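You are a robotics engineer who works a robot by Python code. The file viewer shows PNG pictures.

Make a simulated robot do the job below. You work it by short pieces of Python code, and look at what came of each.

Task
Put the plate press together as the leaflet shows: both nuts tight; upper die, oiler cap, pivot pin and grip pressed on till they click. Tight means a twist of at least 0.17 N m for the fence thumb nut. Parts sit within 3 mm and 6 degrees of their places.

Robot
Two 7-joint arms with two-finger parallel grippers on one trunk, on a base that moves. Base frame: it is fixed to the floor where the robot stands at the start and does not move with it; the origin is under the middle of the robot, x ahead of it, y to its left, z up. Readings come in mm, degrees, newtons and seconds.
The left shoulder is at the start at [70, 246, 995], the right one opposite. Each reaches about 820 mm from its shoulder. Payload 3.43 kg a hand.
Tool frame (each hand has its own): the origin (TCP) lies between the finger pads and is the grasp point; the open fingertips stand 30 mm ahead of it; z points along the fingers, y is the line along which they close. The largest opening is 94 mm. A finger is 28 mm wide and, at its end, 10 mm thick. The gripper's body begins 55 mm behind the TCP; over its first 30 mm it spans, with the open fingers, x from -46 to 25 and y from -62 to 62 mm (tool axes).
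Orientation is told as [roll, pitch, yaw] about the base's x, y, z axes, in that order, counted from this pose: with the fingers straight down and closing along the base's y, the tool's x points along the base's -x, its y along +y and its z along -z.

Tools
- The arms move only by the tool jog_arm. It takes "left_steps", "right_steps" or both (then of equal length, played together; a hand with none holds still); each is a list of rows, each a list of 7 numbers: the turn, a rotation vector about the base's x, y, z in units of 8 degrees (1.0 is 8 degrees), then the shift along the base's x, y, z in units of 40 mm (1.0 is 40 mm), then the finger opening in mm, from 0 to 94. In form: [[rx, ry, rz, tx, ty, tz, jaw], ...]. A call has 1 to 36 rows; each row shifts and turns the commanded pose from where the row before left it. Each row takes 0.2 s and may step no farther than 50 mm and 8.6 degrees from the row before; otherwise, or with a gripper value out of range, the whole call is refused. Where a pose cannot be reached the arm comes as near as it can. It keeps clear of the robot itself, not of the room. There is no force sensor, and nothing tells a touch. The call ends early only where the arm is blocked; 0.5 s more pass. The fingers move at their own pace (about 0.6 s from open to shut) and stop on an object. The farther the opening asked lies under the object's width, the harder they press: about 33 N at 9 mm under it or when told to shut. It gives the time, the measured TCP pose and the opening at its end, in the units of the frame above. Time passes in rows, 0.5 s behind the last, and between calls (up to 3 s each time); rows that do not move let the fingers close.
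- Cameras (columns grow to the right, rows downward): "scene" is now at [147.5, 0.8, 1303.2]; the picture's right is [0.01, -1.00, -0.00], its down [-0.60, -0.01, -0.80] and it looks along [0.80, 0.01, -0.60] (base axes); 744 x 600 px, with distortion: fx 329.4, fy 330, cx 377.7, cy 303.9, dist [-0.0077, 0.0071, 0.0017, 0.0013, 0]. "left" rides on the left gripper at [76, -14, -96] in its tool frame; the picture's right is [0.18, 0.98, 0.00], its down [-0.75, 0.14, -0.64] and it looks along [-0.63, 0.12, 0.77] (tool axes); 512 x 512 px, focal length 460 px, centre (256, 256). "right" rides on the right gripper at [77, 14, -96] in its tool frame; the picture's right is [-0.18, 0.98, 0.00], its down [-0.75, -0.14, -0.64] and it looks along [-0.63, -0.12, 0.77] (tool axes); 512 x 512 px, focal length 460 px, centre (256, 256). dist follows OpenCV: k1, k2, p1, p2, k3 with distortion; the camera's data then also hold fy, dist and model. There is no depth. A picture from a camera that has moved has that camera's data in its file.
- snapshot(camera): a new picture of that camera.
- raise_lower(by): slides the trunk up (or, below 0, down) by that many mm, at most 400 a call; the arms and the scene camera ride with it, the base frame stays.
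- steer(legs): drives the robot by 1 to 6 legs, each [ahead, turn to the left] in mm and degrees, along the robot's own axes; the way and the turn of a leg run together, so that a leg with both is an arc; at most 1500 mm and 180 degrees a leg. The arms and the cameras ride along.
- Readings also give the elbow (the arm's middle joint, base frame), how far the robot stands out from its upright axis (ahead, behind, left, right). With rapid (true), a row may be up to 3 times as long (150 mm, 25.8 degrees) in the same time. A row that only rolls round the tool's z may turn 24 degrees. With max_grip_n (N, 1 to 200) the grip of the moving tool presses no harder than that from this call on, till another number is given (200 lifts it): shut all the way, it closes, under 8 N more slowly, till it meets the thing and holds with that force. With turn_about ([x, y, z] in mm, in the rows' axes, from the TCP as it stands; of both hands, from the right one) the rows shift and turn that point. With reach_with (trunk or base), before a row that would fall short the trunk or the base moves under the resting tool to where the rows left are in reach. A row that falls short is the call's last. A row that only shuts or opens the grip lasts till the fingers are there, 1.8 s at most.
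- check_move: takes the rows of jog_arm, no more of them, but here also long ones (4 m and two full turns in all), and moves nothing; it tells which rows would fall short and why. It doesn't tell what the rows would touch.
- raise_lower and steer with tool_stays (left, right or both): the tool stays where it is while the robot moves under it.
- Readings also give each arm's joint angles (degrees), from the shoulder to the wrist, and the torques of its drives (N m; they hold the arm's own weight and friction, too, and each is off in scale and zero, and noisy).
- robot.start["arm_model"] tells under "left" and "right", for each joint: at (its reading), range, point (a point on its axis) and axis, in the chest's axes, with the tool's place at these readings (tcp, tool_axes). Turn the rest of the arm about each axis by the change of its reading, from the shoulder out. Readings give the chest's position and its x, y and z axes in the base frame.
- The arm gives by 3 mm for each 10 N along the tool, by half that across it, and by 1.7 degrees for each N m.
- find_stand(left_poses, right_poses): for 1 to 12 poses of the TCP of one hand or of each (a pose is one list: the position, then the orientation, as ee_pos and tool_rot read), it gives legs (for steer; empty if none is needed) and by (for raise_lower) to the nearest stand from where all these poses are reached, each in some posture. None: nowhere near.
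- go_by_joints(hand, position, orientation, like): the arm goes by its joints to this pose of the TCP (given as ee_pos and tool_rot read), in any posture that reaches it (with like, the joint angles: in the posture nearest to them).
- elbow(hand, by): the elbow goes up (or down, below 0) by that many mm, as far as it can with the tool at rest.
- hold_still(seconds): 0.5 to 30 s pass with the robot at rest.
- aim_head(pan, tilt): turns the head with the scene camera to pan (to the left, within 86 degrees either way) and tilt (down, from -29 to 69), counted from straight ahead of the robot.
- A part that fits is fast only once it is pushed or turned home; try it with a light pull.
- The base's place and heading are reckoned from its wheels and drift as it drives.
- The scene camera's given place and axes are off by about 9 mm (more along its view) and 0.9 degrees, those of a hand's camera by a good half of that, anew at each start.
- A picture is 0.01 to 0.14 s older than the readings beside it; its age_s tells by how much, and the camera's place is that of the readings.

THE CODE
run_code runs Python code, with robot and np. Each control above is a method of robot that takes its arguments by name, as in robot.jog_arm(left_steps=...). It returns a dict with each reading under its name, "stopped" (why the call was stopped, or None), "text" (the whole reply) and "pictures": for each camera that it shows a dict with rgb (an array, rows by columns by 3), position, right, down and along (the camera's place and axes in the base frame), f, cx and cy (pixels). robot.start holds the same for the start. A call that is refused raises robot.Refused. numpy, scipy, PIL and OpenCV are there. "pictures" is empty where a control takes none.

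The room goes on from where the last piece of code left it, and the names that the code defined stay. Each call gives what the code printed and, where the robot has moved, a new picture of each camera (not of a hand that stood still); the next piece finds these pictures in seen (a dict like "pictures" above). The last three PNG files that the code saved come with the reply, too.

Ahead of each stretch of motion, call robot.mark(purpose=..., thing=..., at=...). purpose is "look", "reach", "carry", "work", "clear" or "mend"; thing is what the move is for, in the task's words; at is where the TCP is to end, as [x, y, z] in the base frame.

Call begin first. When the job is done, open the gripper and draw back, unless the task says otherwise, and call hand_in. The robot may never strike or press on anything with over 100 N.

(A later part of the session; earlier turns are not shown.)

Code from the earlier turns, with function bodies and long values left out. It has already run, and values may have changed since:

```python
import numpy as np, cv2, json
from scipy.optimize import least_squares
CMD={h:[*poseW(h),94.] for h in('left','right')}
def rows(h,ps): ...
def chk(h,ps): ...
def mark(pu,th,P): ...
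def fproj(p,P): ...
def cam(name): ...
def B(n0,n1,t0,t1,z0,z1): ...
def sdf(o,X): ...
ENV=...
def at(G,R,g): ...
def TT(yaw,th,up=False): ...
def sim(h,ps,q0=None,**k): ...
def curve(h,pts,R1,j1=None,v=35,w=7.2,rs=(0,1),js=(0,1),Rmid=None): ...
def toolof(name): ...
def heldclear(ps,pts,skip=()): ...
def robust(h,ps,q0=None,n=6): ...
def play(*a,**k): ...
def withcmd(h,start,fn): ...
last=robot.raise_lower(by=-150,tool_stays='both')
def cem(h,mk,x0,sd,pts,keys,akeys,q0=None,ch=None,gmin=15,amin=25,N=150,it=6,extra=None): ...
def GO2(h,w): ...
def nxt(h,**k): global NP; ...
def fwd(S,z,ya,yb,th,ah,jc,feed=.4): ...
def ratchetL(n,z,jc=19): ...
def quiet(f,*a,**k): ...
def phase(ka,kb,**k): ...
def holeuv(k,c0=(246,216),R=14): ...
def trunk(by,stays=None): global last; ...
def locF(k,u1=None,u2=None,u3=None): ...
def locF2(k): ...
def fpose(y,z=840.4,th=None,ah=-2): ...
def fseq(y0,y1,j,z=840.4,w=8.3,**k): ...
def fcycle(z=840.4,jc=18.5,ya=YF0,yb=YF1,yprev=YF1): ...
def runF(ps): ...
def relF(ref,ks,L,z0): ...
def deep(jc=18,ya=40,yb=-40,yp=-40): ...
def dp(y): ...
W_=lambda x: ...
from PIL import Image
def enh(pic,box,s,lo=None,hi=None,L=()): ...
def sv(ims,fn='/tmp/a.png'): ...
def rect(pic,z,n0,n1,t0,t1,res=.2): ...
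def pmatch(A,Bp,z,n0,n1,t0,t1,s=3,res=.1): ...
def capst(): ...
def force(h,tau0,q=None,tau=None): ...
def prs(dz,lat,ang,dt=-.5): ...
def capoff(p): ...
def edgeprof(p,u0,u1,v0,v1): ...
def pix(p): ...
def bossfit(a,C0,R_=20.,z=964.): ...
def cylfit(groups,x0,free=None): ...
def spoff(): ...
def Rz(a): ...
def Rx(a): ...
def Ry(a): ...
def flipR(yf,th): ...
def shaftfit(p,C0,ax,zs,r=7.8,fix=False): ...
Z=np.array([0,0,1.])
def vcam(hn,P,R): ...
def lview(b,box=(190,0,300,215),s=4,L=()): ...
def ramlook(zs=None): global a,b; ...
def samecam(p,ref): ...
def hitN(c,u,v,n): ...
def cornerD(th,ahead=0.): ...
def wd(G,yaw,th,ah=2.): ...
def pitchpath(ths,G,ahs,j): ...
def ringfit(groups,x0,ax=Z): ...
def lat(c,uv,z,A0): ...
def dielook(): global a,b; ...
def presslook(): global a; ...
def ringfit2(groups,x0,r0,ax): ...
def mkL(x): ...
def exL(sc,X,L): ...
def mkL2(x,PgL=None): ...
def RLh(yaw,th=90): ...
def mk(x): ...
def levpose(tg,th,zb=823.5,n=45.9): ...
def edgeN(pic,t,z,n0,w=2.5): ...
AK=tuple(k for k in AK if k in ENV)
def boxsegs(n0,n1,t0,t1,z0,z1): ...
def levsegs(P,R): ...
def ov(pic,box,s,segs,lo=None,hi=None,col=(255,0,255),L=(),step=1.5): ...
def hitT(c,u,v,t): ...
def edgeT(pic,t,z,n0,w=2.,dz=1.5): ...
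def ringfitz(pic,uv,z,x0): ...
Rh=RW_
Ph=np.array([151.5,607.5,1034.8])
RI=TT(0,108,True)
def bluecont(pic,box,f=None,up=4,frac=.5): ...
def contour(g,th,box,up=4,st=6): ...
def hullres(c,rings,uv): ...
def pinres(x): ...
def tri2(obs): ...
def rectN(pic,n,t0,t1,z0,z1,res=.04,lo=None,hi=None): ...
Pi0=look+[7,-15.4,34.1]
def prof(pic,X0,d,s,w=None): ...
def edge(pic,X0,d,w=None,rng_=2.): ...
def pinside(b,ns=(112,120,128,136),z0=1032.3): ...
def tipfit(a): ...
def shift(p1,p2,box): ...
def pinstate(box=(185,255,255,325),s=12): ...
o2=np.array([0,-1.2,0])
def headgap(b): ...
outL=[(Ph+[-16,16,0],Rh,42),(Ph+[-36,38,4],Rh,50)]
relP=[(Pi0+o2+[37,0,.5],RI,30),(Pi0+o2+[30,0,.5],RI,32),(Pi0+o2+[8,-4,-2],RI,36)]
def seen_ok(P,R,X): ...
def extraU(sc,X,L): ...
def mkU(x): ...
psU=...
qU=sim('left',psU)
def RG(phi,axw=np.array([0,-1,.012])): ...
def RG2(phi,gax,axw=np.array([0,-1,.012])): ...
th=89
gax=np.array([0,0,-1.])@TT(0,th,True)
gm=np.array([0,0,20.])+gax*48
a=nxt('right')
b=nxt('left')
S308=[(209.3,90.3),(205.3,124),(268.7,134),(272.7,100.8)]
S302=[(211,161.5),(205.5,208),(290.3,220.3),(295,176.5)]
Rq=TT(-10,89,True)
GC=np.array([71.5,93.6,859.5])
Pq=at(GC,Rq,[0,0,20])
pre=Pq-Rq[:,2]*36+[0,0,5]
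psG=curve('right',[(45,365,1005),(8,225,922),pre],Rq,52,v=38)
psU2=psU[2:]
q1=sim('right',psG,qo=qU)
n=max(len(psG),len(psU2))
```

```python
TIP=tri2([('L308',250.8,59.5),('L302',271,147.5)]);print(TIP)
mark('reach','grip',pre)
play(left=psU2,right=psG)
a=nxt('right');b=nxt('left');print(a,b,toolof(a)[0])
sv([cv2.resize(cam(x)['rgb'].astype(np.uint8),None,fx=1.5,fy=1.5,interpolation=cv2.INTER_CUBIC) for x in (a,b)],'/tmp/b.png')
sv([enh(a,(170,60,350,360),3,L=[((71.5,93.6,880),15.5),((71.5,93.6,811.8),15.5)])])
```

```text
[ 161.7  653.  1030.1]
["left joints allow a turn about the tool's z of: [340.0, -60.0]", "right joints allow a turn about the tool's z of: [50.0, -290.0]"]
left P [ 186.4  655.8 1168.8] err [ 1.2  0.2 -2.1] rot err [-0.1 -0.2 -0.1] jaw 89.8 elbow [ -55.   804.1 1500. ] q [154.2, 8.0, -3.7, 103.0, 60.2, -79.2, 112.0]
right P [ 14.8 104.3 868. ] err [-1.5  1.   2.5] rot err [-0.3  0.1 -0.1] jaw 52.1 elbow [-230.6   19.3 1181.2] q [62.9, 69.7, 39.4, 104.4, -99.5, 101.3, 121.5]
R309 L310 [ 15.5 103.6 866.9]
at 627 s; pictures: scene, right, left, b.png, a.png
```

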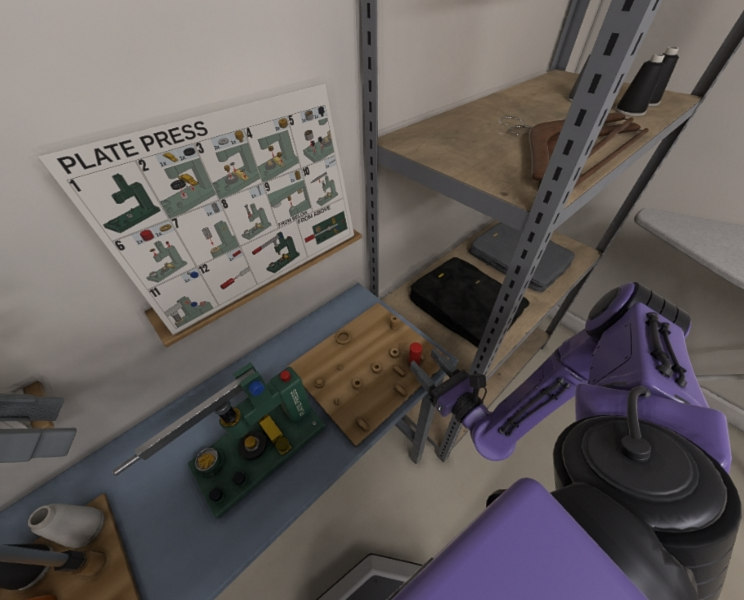

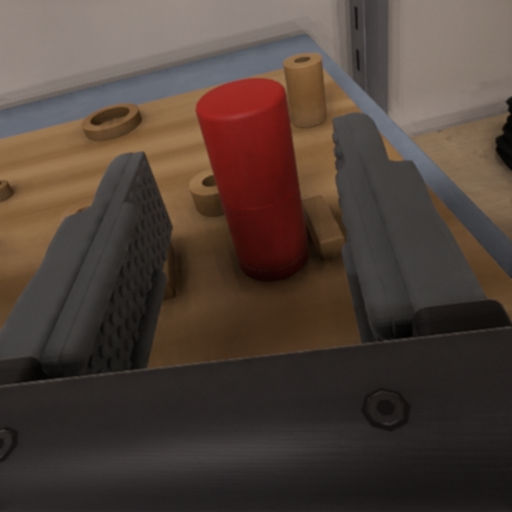

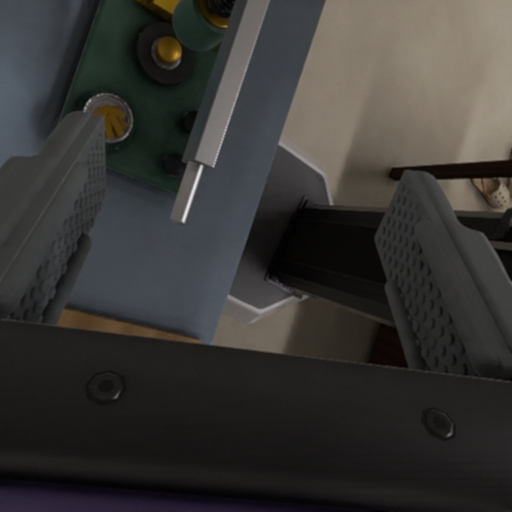

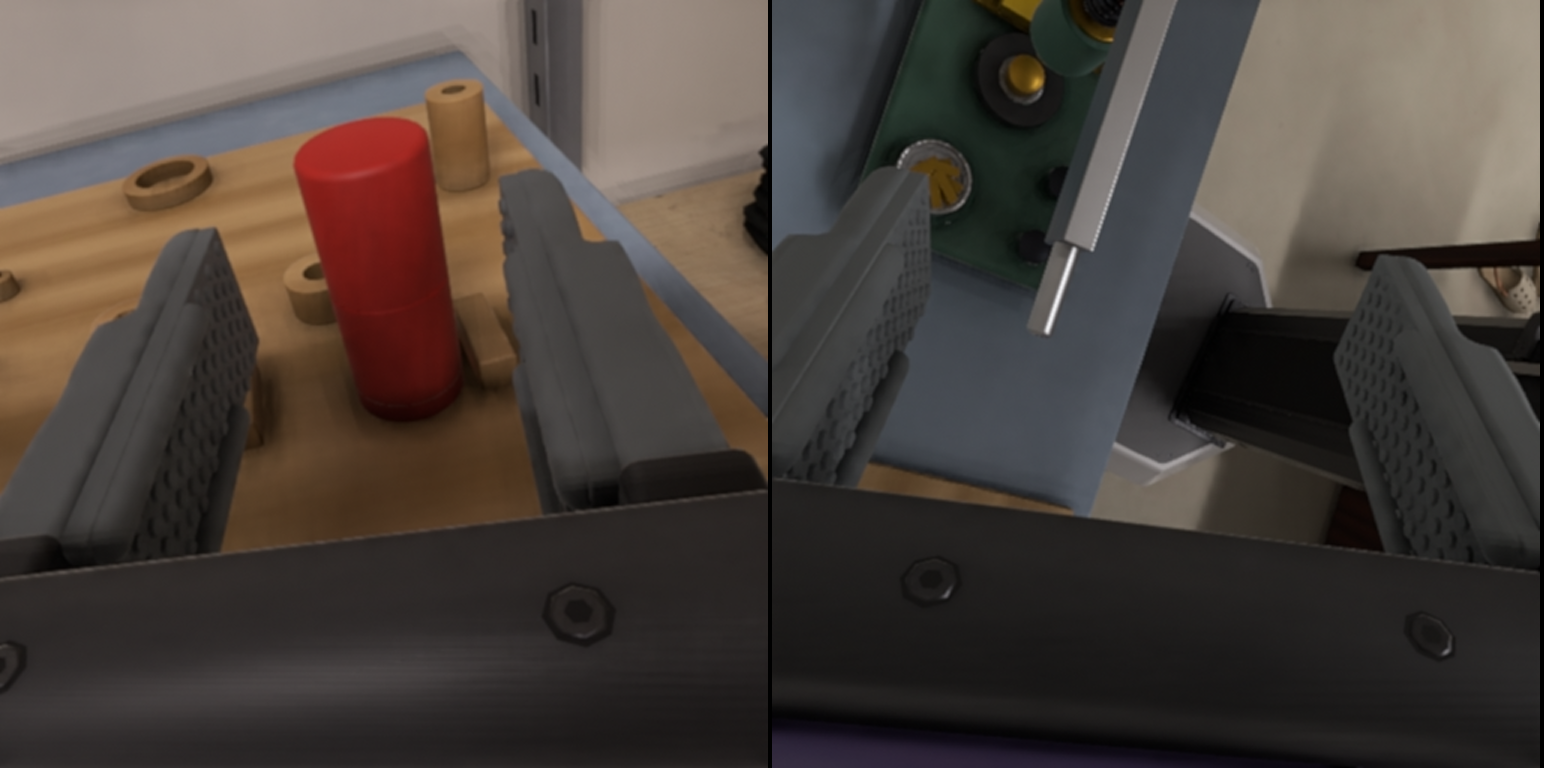

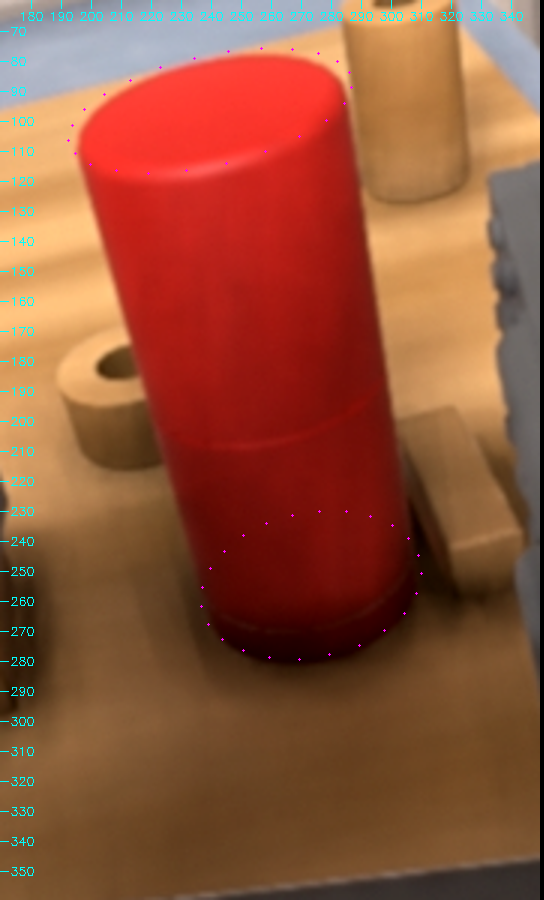

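```python
red=lambda im:(im[...,0]-1.0*im[...,1]-.0*im[...,2])/(im.sum(2)+10)
b_=np.array((185,65,320,290));g=bluecont('R309',b_,red);print(np.percentile(g,[5,30,60,90]).round(2));u=contour(g,.36,b_,st=10)
def gripres(c,u,x,zb=811.8): return hullres(c,[(np.array([x[0],x[1],zb]),x[2],Z),(np.array([x[0],x[1],x[3]-1]),x[2],Z),(np.array([x[0],x[1],x[3]]),x[2]-1,Z)],u)
s=least_squares(lambda x:gripres(cam('R309'),u,x),[71.5,93.6,15,880],loss='soft_l1',f_scale=.5,diff_step=1e-5);print(s.x.round(2),np.median(np.abs(s.fun)));xg=s.x
print([hitN(cam('R309'),*p,xg[0]-xg[2]).round(1) for p in((252,209),(265,270))])
sv([enh('R309',(170,60,350,300),4,L=[((xg[0],xg[1],xg[3]-1),xg[2]),((xg[0],xg[1],811.8),xg[2])]),ov('L310',(150,130,250,240),8,[(TIP+[0,0,0],TIP+[0,-36,0])],L=[(TIP,4.8,(0,1,0))])])
```

```text
[0.1 0.1 0.5 0.5]
[ 69.4  93.9  14.1 880.6] 0.3001556050012937
[array([ 55.3,  98.5, 846.9]), array([ 55.3,  98.9, 818.3])]
at 627 s; pictures: a.png
```

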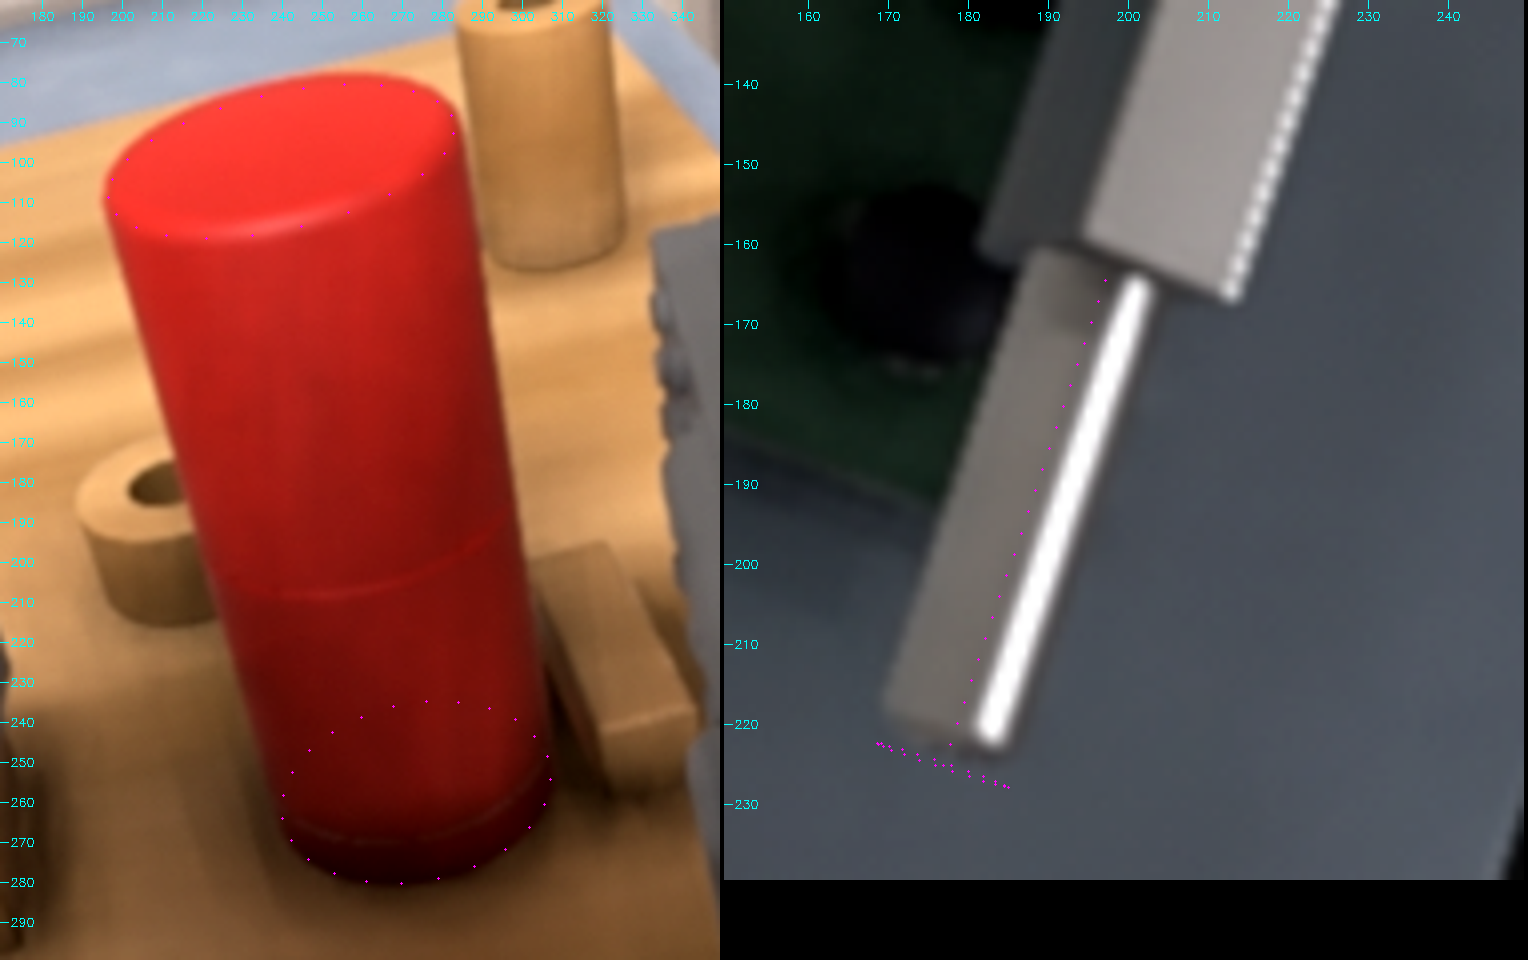

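```python
GC=np.array([70.3,93.8,859.]);Pq=at(GC,Rq,[0,0,20]);Pqc=Pq+[.6,-.3,-1.3]
mark('reach','grip',Pqc)
play(right=[(Pqc-Rq[:,2]*18+[0,0,1.5],Rq,46),(Pqc-Rq[:,2]*4,Rq,42),(Pqc,Rq,40)])
a=nxt('right');P,R=toolof(a);print(a,P,Pq);tau0=np.array(last['right_joint torques'])
b_=np.array((165,60,340,352));g=bluecont(a,b_,red);u2=contour(g,.36,b_,st=10)
im=enh(a,(150,50,350,360),3.4)
for p in u2: cv2.circle(im,tuple(((p-[150,50]+.5)*3.4).astype(int).tolist()),1,(0,255,0),-1)
sv([im])
```

```text
["right joints allow a turn about the tool's z of: [40.0, -290.0]"]
right P [ 51.6  98.3 859.1] err [0.4 1.3 1.1] rot err [-0.3  0.1  0.1] jaw 39.7 elbow [-211.6   31.  1174.9] q [64.3, 65.0, 40.2, 99.0, -94.2, 98.4, 124.8]
R311 [ 51.3  97.3 858.7] [ 50.6  97.3 859.3]
at 629 s; pictures: scene, right, a.png
```

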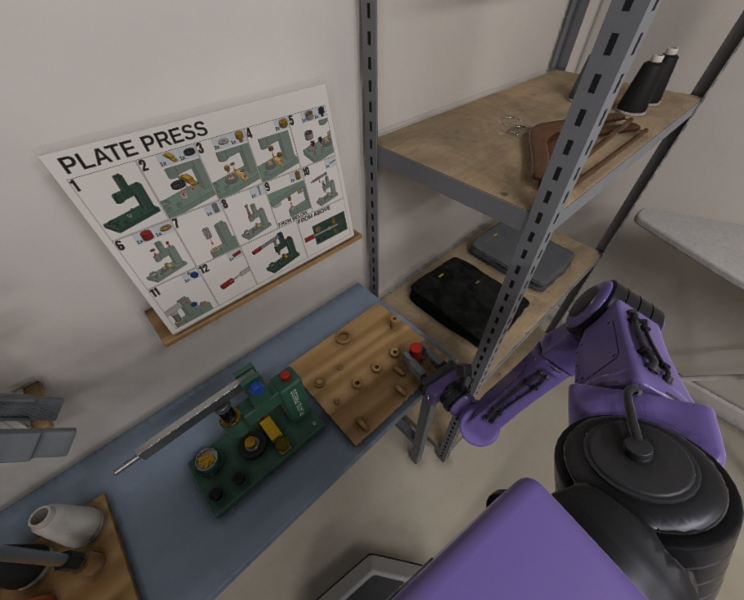

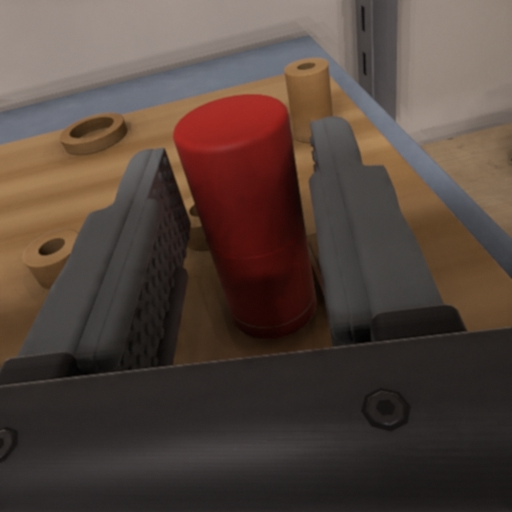

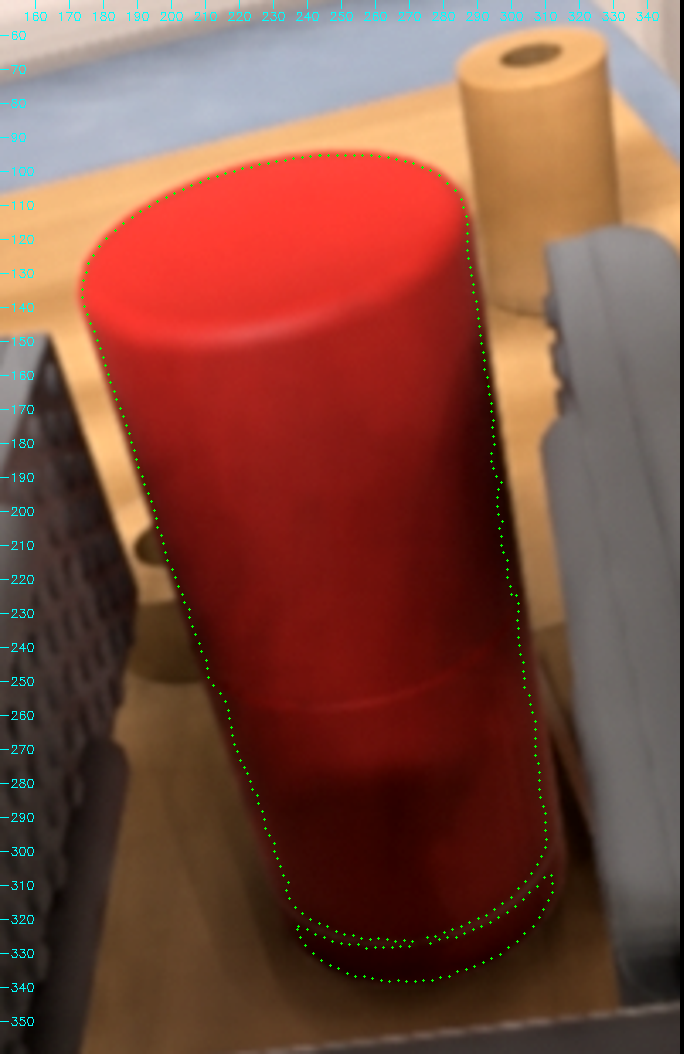

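```python
uA=np.vstack([u2[u2[:,1]<165],u2[(u2[:,1]>331)],[(195.3,200),(211,250),(231.5,310),(315.5,300),(306.3,235),(299.5,190)]])
def gr2(x):
    f=lambda c,u:hullres(c,[(np.array([x[0],x[1],x[4]]),x[2],Z),(np.array([x[0],x[1],x[3]-1]),x[2],Z),(np.array([x[0],x[1],x[3]]),x[2]-1,Z)],u)
    return np.r_[f(cam('R309'),u),f(cam('R311'),uA)]
s=least_squares(gr2,[70,93.6,14.3,880,811.8],loss='soft_l1',f_scale=.5,diff_step=1e-5);print(s.x.round(2),np.median(np.abs(s.fun)))
P,R=toolof('R311')
for r in(14.0,14.25,14.5):
    f=lambda x:hullres(cam('R311'),[(np.array([x[0],x[1],x[3]]),r,Z),(np.array([x[0],x[1],x[2]-1]),r,Z),(np.array([x[0],x[1],x[2]]),r-1,Z)],uA)
    s2=least_squares(f,[70,93.6,880,812],loss='soft_l1',f_scale=.5,diff_step=1e-5);print(r,s2.x.round(2),'mouth in tool',((s2.x[[0,1,3]]-P)@R).round(2))
```

```text
[ 76.4  93.4  14.8 878.4 805.8] 0.4000562015196749
14.0 [ 68.7  93.5 881.8 814. ] mouth in tool [-44.4   0.5  18.6]
14.25 [ 70.6  93.4 881.  812. ] mouth in tool [-46.4   0.2  20.5]
14.5 [ 72.5  93.4 880.1 809.9] mouth in tool [-48.4  -0.1  22.5]
at 629 s; pictures: none, as the robot has not moved
```

```python
play(right=[(Pqc,Rq,16)])
a=nxt('right');P_q,R_q=toolof(a);print(a,P_q,force('right',tau0));aG=a
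GAX=np.array([0,0,-1.])@R_q;GMT=np.array([-46.4,0,20.5]);print(GAX)
GRT=np.array([GMT-GAX*s+14.3*(np.cos(a_)*np.array([0,1,0])+np.sin(a_)*np.cross(GAX,[0,1,0])) for s in(0,17,34,51,69) for a_ in np.arange(12)*np.pi/6])
ENV.pop('grip',None);AK=tuple(k for k in AK if k in ENV)
ENV['tangP']=B(156.5,167,618,653.5,1025,1035.5);ENV['leverP']=B(155.5,169,424,618,1019.5,1044)
axw=np.array([.005,-1,.014])
Rf=RG2(0,GAX,axw);Ps=np.array([161.7,658.5,1028.6])-Rf@GMT-[.5,1,2];print(Rf.round(3),Ps)
def mkC(x): return curve('right',[Pqc+[-2,1,18],x[0:3],x[3:6],x[6:9],Ps+x[9:12],Ps],Rf,16,v=40,rs=(np.clip(x[12],.03,.3),np.clip(x[13],.4,.95)))
GPR=np.vstack([GO2('right',29),GRT])
KEYS=('col','arm','boss','clevis','pinP','leverP','ramP','springP','oiler','lsup1','lsup2','nutF','peg1','peg2','pole')
def exC(sc,X,L): return 1.5*np.maximum(0,-16.5-sc['QQ'][:,:,1].min(1))+np.array([2*max(0,6-min(sdf(ENV['tangP'],GRT@R.T+P).min() for P,R,j in ps[-6:-2])) for ps in L])
car=cem('right',mkC,[55,220,950,80,440,1000,100,620,1015,-30,0,-4,.05,.8],[10,25,20,8,20,15,6,15,8,5,2,3,.05,.1],GPR,KEYS,AK,gmin=16,amin=45,N=100,it=6,extra=exC)
q3=sim('right',car,w=29);heldclear(car,GRT,skip=('tray',));chk('right',car+[(Ps-[0,44,0],Rf,16)])
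sv([enh(a,(150,50,350,360),3)])
```

```text
["right joints allow a turn about the tool's z of: [40.0, -290.0]"]
right P [ 51.7  98.2 859.3] err [0.5 1.3 1.3] rot err [-0.2  0.   0. ] jaw 29.1 elbow [-207.1   28.1 1173.8] q [64.3, 65.0, 40.2, 99.0, -94.2, 98.4, 124.9]
R312 [ 51.3  97.2 858.8] [ 0.   0.2 -1.9]
[-1. -0.  0.]
[[ 0. -0.  1.]
 [ 1.  0. -0.]
 [-0.  1.  0.]] [ 141.2  704.1 1025.9]
31.5 [53.2, 238.8, 894.1, 44.5, 546.1, 967.1, 82.2, 624.8, 1013.8, -32.4, -2.0, -1.6, 0.0, 0.9] {'err': 0, 'mg': 7, 'step': 13, 'arm': 87, 'grip': 19, 'n': 19, 'body': 8, 'q': [45, -16, 83, 77, -78, 108, -33]}
 arm [(86, 'post', 4), (91, 'topshelf', 3), (110, 'bench', 0)] grip [(28.6, 'lsup1', 1), (32.0, 'tray', 0), (35.0, 'tangP*', 15), (36.1, 'lsup2', 4)] arms 65 jmargin 7 end q [45, -16, 83, 77, -78, 108, -33]
 held [(3.8, 'tangP', 17), (19.3, 'lsup1', 2), (20.7, 'wpeg3', 0), (30.1, 'leverP', 15)]
every row is in reach
at 629 s; pictures: scene, right, a.png
```

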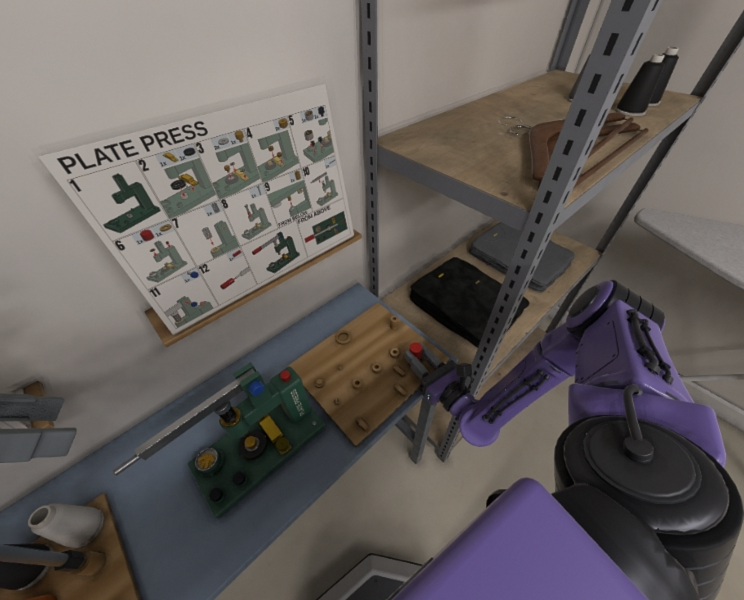

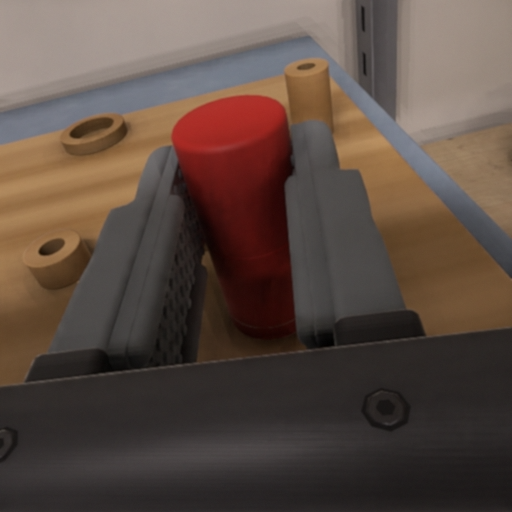

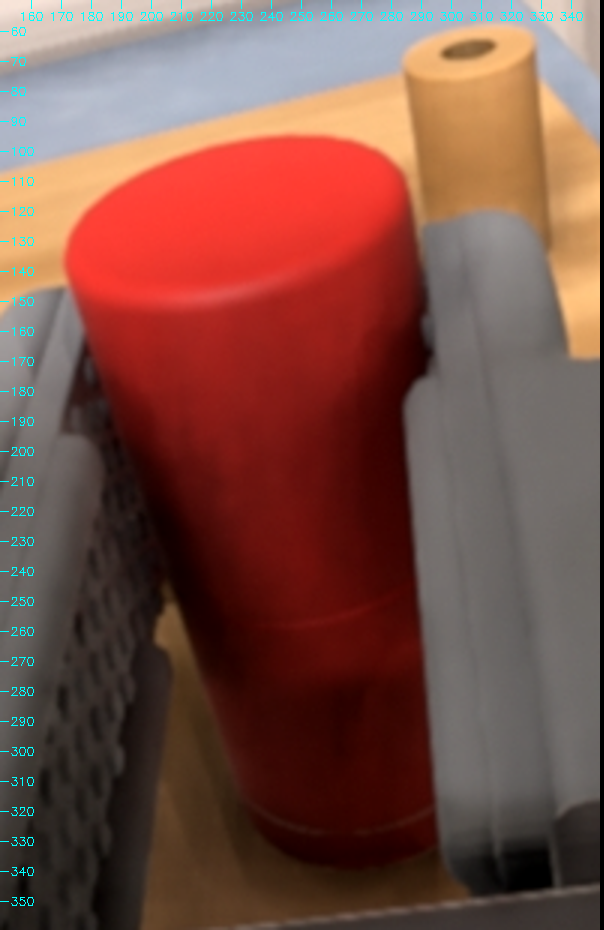

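```python
GMT=np.array([-49.2,0,23.2])
GRT=np.array([GMT-GAX*s+14.7*(np.cos(a_)*np.array([0,1,0])+np.sin(a_)*np.cross(GAX,[0,1,0])) for s in(0,17,34,51,70) for a_ in np.arange(12)*np.pi/6])
Ps=np.array([161.7,658.5,1028.6])-Rf@GMT-[.5,1,2];print(Ps)
car=curve('right',[Pqc+[-2,2,20],(48,235,910),(48,520,972),(84,625,1012),Ps+[-33,-8,-2]],Rf,16,v=40,rs=(.03,.92))
car=car[:-2]+[car[-1],(Ps+[-25,-1,-1],Rf,16),(Ps+[-10,0,0],Rf,16),(Ps,Rf,16)]
print(len(car));q3=sim('right',car,w=29);heldclear(car,GRT,skip=('tray',))
txt=robot.check_move(right_steps=rows('right',car+[(Ps-[0,44,0],Rf,16)]))['text'];print(txt)
if txt.startswith('every row'):
    mark('carry','grip',Ps)
    play(right=car)
    a=nxt('right');b=nxt('left');sc=nxt('scene',n=12);print(a,b,sc,toolof(a)[0]);P,R=toolof(a);print('mouth',P+R@GMT,R@GAX)
    sv([enh(b,(110,130,260,340),5),enh(sc,(50,420,170,530),9)])
```

```text
[ 138.6  707.  1025.9]
20
 arm [(86, 'post', 5), (91, 'topshelf', 4), (113, 'bench', 0)] grip [(31.5, 'tangP*', 15), (35.3, 'tray', 0), (37.2, 'lsup1', 1), (40.8, 'bench', 0)] arms 68 jmargin 7 end q [46, -16, 83, 77, -78, 109, -33]
 held [(4.1, 'tangP', 18), (19.6, 'wpeg3', 0), (23.0, 'leverP', 15), (28.6, 'lsup1', 2)]
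every row is in reach
["right joints allow a turn about the tool's z of: [0.0, -100.0]"]
right P [ 138.4  708.3 1028.5] err [-0.1  1.3  2.6] rot err [ 0.   0.3 -0.2] jaw 29.1 elbow [ -66.4  380.6 1082.6] q [51.3, -17.2, 78.4, 77.3, -72.8, 113.1, -31.7]
R313 L314 S315 [ 138.4  707.3 1027.5]
mouth [ 160.9  657.7 1028.1] [ 0. -1.  0.]
at 634 s; pictures: scene, right, a.png
```

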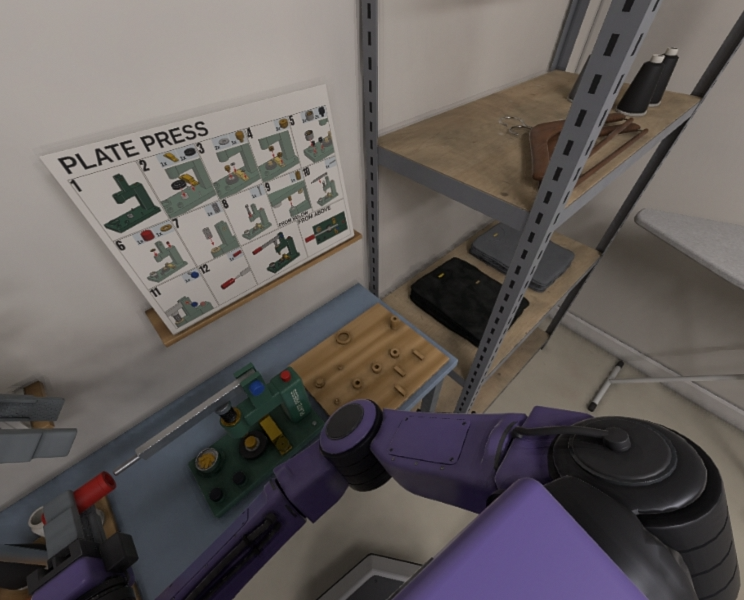

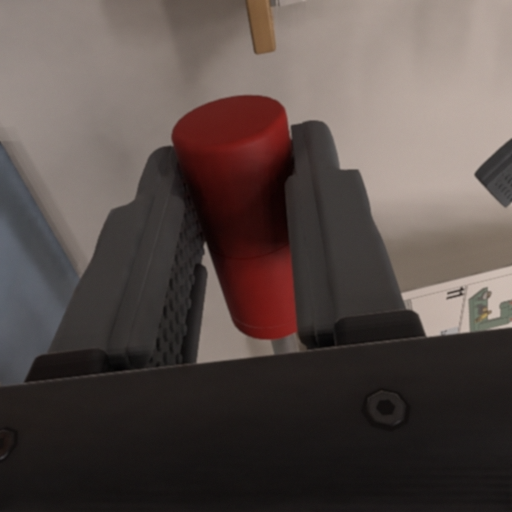

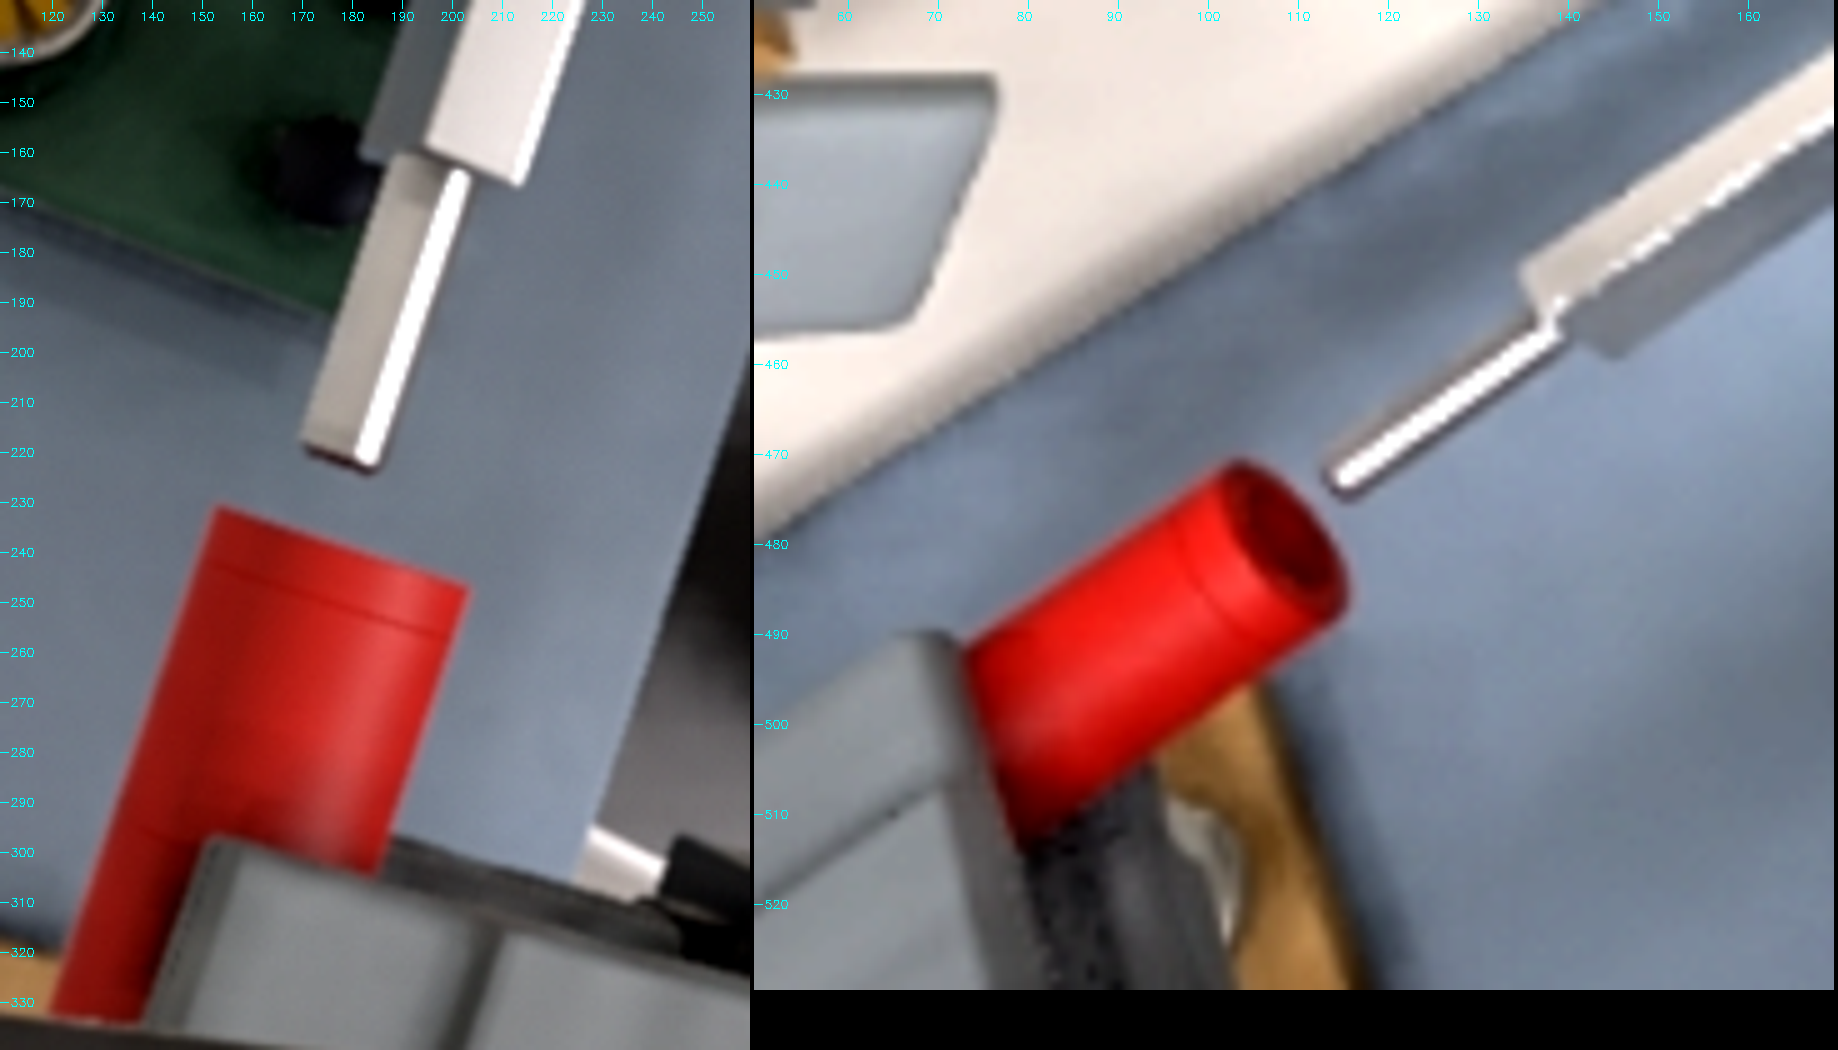

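```python
AXL=np.array([-.004,1,-.014]);C0=np.array([161.7,653,1030.1])
def sf(p,C0,ax,zs,r,w=3.5):
    c=cam(p);im=cv2.GaussianBlur(c['rgb'].astype(np.float32),(0,0),.4);out=[]
    for z in zs:
        X=C0+ax*z;v=X-c['position'];v-=ax*(v@ax);D=np.linalg.norm(v);l=np.cross(ax,v/D);s=np.arange(-r-w,r+w,.03);pr=0
        for dz in (-1.5,0,1.5):
            uv=fproj(c,X+ax*dz+np.outer(s,l)).astype(np.float32);pr=pr+cv2.remap(im,uv[None,:,0],uv[None,:,1],cv2.INTER_CUBIC)[0]
        pr=pr/(pr.sum(1,keepdims=True)+30) if r>10 else pr
        g=np.linalg.norm(pr[16:]-pr[:-16],axis=1);sm=s[8:-8];A_=sm[np.where(sm<-r+w-.5,g,0).argmax()];Bb=sm[np.where(sm>r-w+.5,g,0).argmax()]
        out.append((z,round(float(A_),2),round(float(Bb),2),round(float(A_+Bb)/2,2)))
    print(p,'lat',l.round(2).tolist(),out)
for p in('L314','S315'):
    sf(p,C0,AXL,[-28,-18,-8],4.8,2.0);sf(p,C0,AXL,[12,20,28,34],14.7,5)
def rectL(p,C0,ax,s0,s1,w,res=.08):
    c=cam(p);v=C0-c['position'];v-=ax*(v@ax);l=np.cross(ax,v/np.linalg.norm(v));S=np.arange(s0,s1,res);Lw=np.arange(-w,w,res)
    X=C0+S[None,:,None]*ax+Lw[:,None,None]*l;U=fproj(c,X.reshape(-1,3)).reshape(len(Lw),len(S),2).astype(np.float32)
    im=cv2.remap(c['rgb'].astype(np.float32),U[...,0],U[...,1],cv2.INTER_CUBIC);lo,hi=np.percentile(im,[1,99]);im=np.ascontiguousarray(np.clip((im-lo)/(hi-lo)*255,0,255).astype(np.uint8))
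    for k in range(-int(w),int(w)+1,2): y=int((k+w)/res);cv2.line(im,(0,y),(10,y),(0,255,255),1);cv2.putText(im,str(k),(12,y+4),0,.35,(0,255,255),1)
    for k in range(int(s0)//5*5,int(s1),5): x=int((k-s0)/res);cv2.line(im,(x,0),(x,8),(0,255,255),1);cv2.putText(im,str(k),(x-8,20),0,.35,(0,255,255),1)
    im[int(w/res),::6]=(0,255,0);return im
Image.fromarray(np.vstack([rectL(p,C0,AXL,-50,50,19) for p in('L314','S315','R313')])).save('/tmp/a.png')
```

```text
L314 lat [-0.95, 0.0, 0.3] [(-28, -5.48, 3.31, -1.08), (-18, -5.57, 3.37, -1.1), (-8, -5.36, 3.34, -1.01)]
L314 lat [-0.95, 0.0, 0.3] [(12, -11.03, 17.65, 3.31), (20, -11.06, 17.8, 3.37), (28, -11.27, 17.68, 3.21), (34, -11.03, 17.68, 3.33)]
S315 lat [-0.81, -0.01, -0.58] [(-28, -3.8, 4.54, 0.37), (-18, -3.53, 4.45, 0.46), (-8, -3.53, 4.54, 0.51)]
S315 lat [-0.81, -0.01, -0.58] [(12, -10.97, 16.99, 3.01), (20, -11.66, 17.56, 2.95), (28, -11.0, 16.9, 2.95), (34, -11.3, 17.35, 3.03)]
at 634 s; pictures: a.png
```

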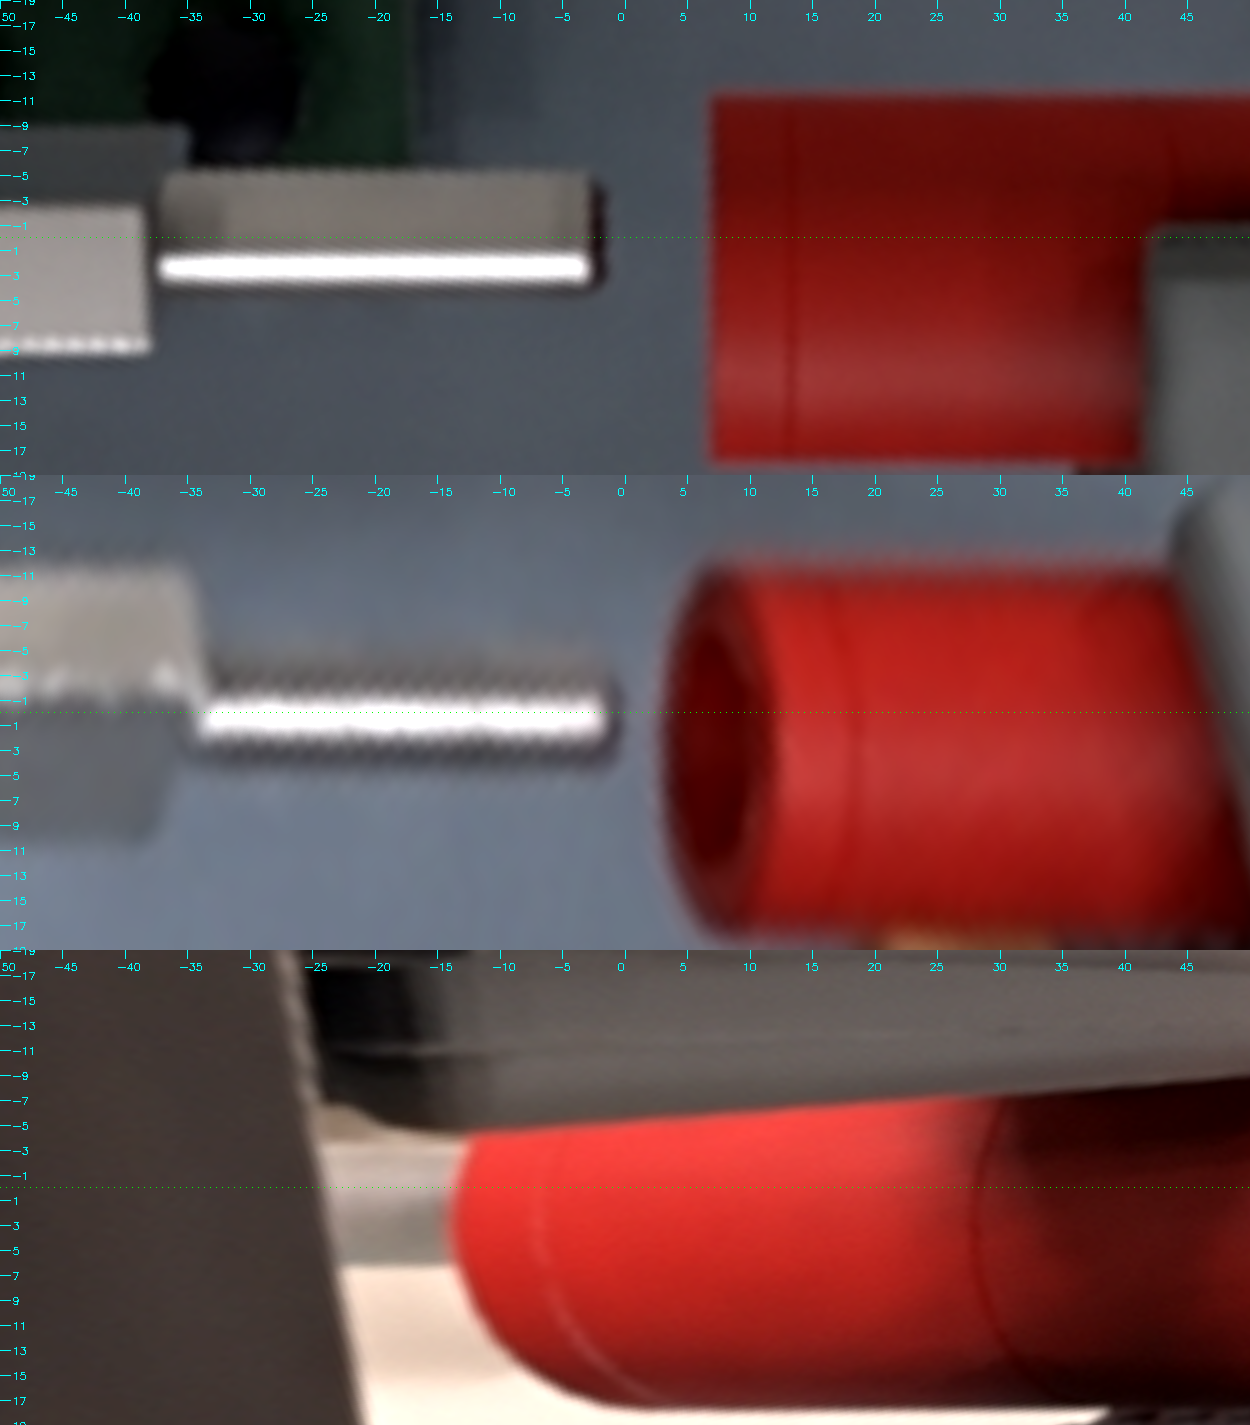

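```python
P0g=Ps+[4.0,0,.6]
def gp(d,j=16,o=(0,0,0)): return (P0g-AXL*d+np.array(o,float),Rf,j)
mark('work','grip',gp(44)[0])
play(right=[gp(2),gp(6),gp(11),gp(16),gp(21)])
tauG=np.array(last['right_joint torques'])
def gstate():
    a=nxt('right');b=nxt('left');P,R=toolof(a);print(a,b,'TCP',P,'F',force('right',tauG),'d',round(float((P0g-CMD['right'][0])@AXL),1))
    sv([rectL(b,C0,AXL,-60,50,21),enh(a,(150,80,350,360),1.9)]);return a,b
a,b=gstate()
```

```text
["right joints allow a turn about the tool's z of: [200.0, -150.0]"]
right P [ 142.2  686.6 1029.4] err [-0.4  0.6  2.6] rot err [ 0.   0.3 -0.2] jaw 29.1 elbow [ -56.2  356.4 1082. ] q [52.7, -13.1, 78.4, 82.0, -72.7, 113.8, -32.1]
R316 L317 TCP [ 142.4  685.8 1028.7] F [0. 0. 0.] d 21.0
at 636 s; pictures: scene, right, a.png
```

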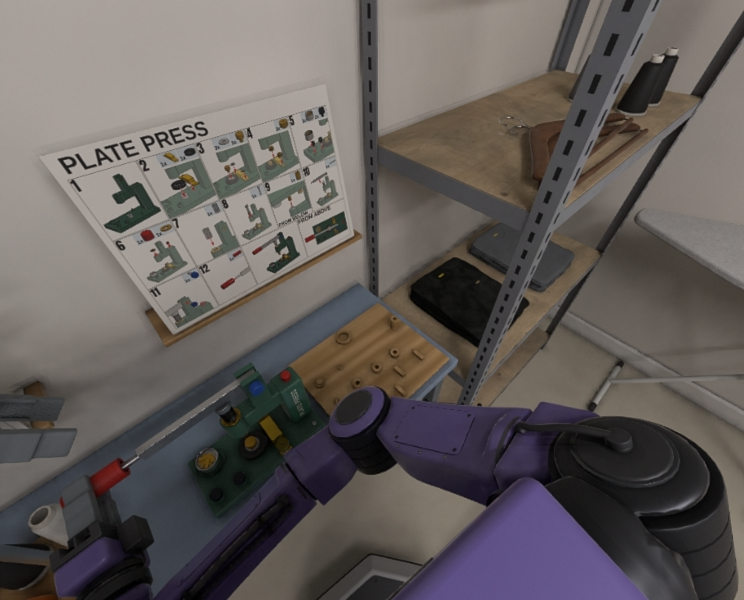

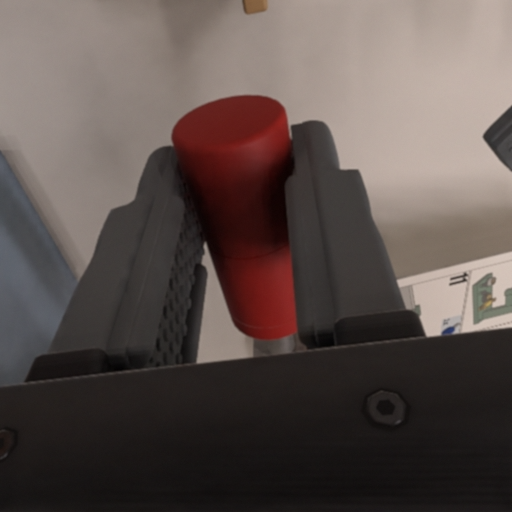

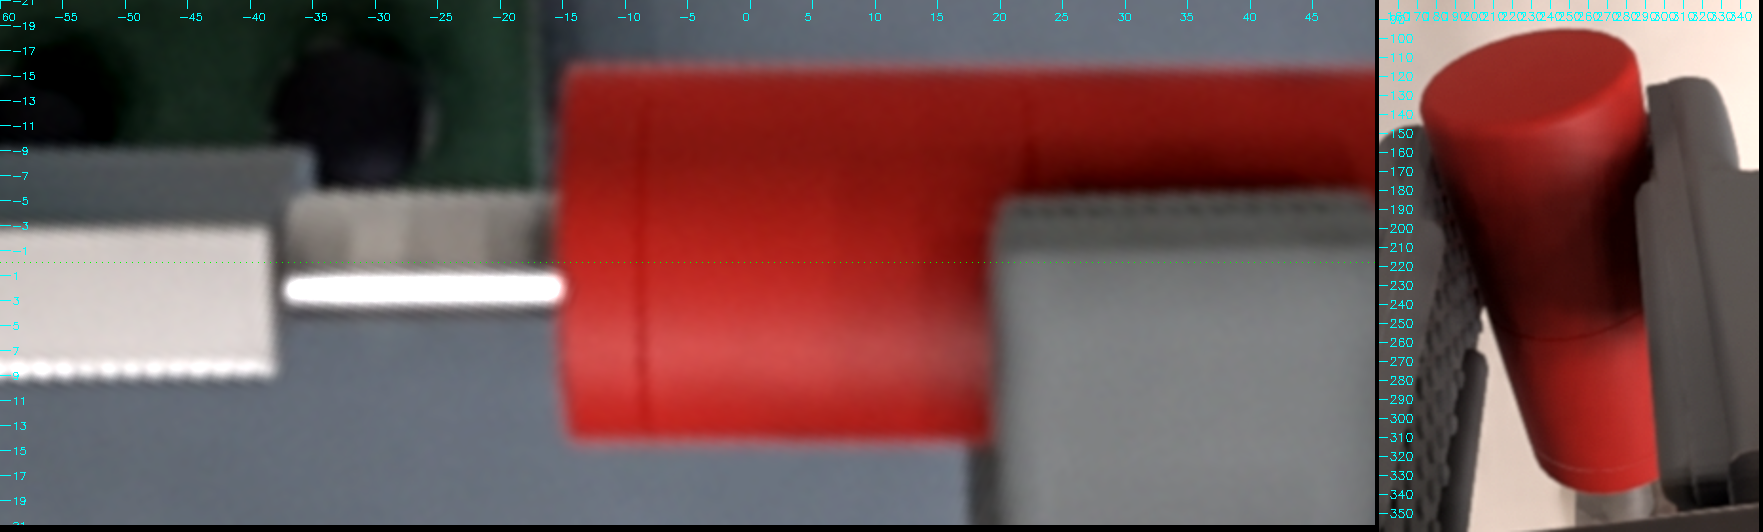

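```python
play(right=[gp(d) for d in (27,33,38,41)])
a,b=gstate()
```

```text
["right joints allow a turn about the tool's z of: [200.0, -160.0]"]
right P [ 142.5  667.2 1028.8] err [-0.2  1.3  1.7] rot err [ 0.   0.3 -0.1] jaw 29.1 elbow [ -53.7  339.1 1083.6] q [53.7, -9.2, 78.1, 86.6, -73.1, 115.0, -32.8]
R318 L319 TCP [ 142.9  666.5 1028.4] F [-0.9 -1.9  0.2] d 41.0
at 637 s; pictures: scene, right, a.png
```

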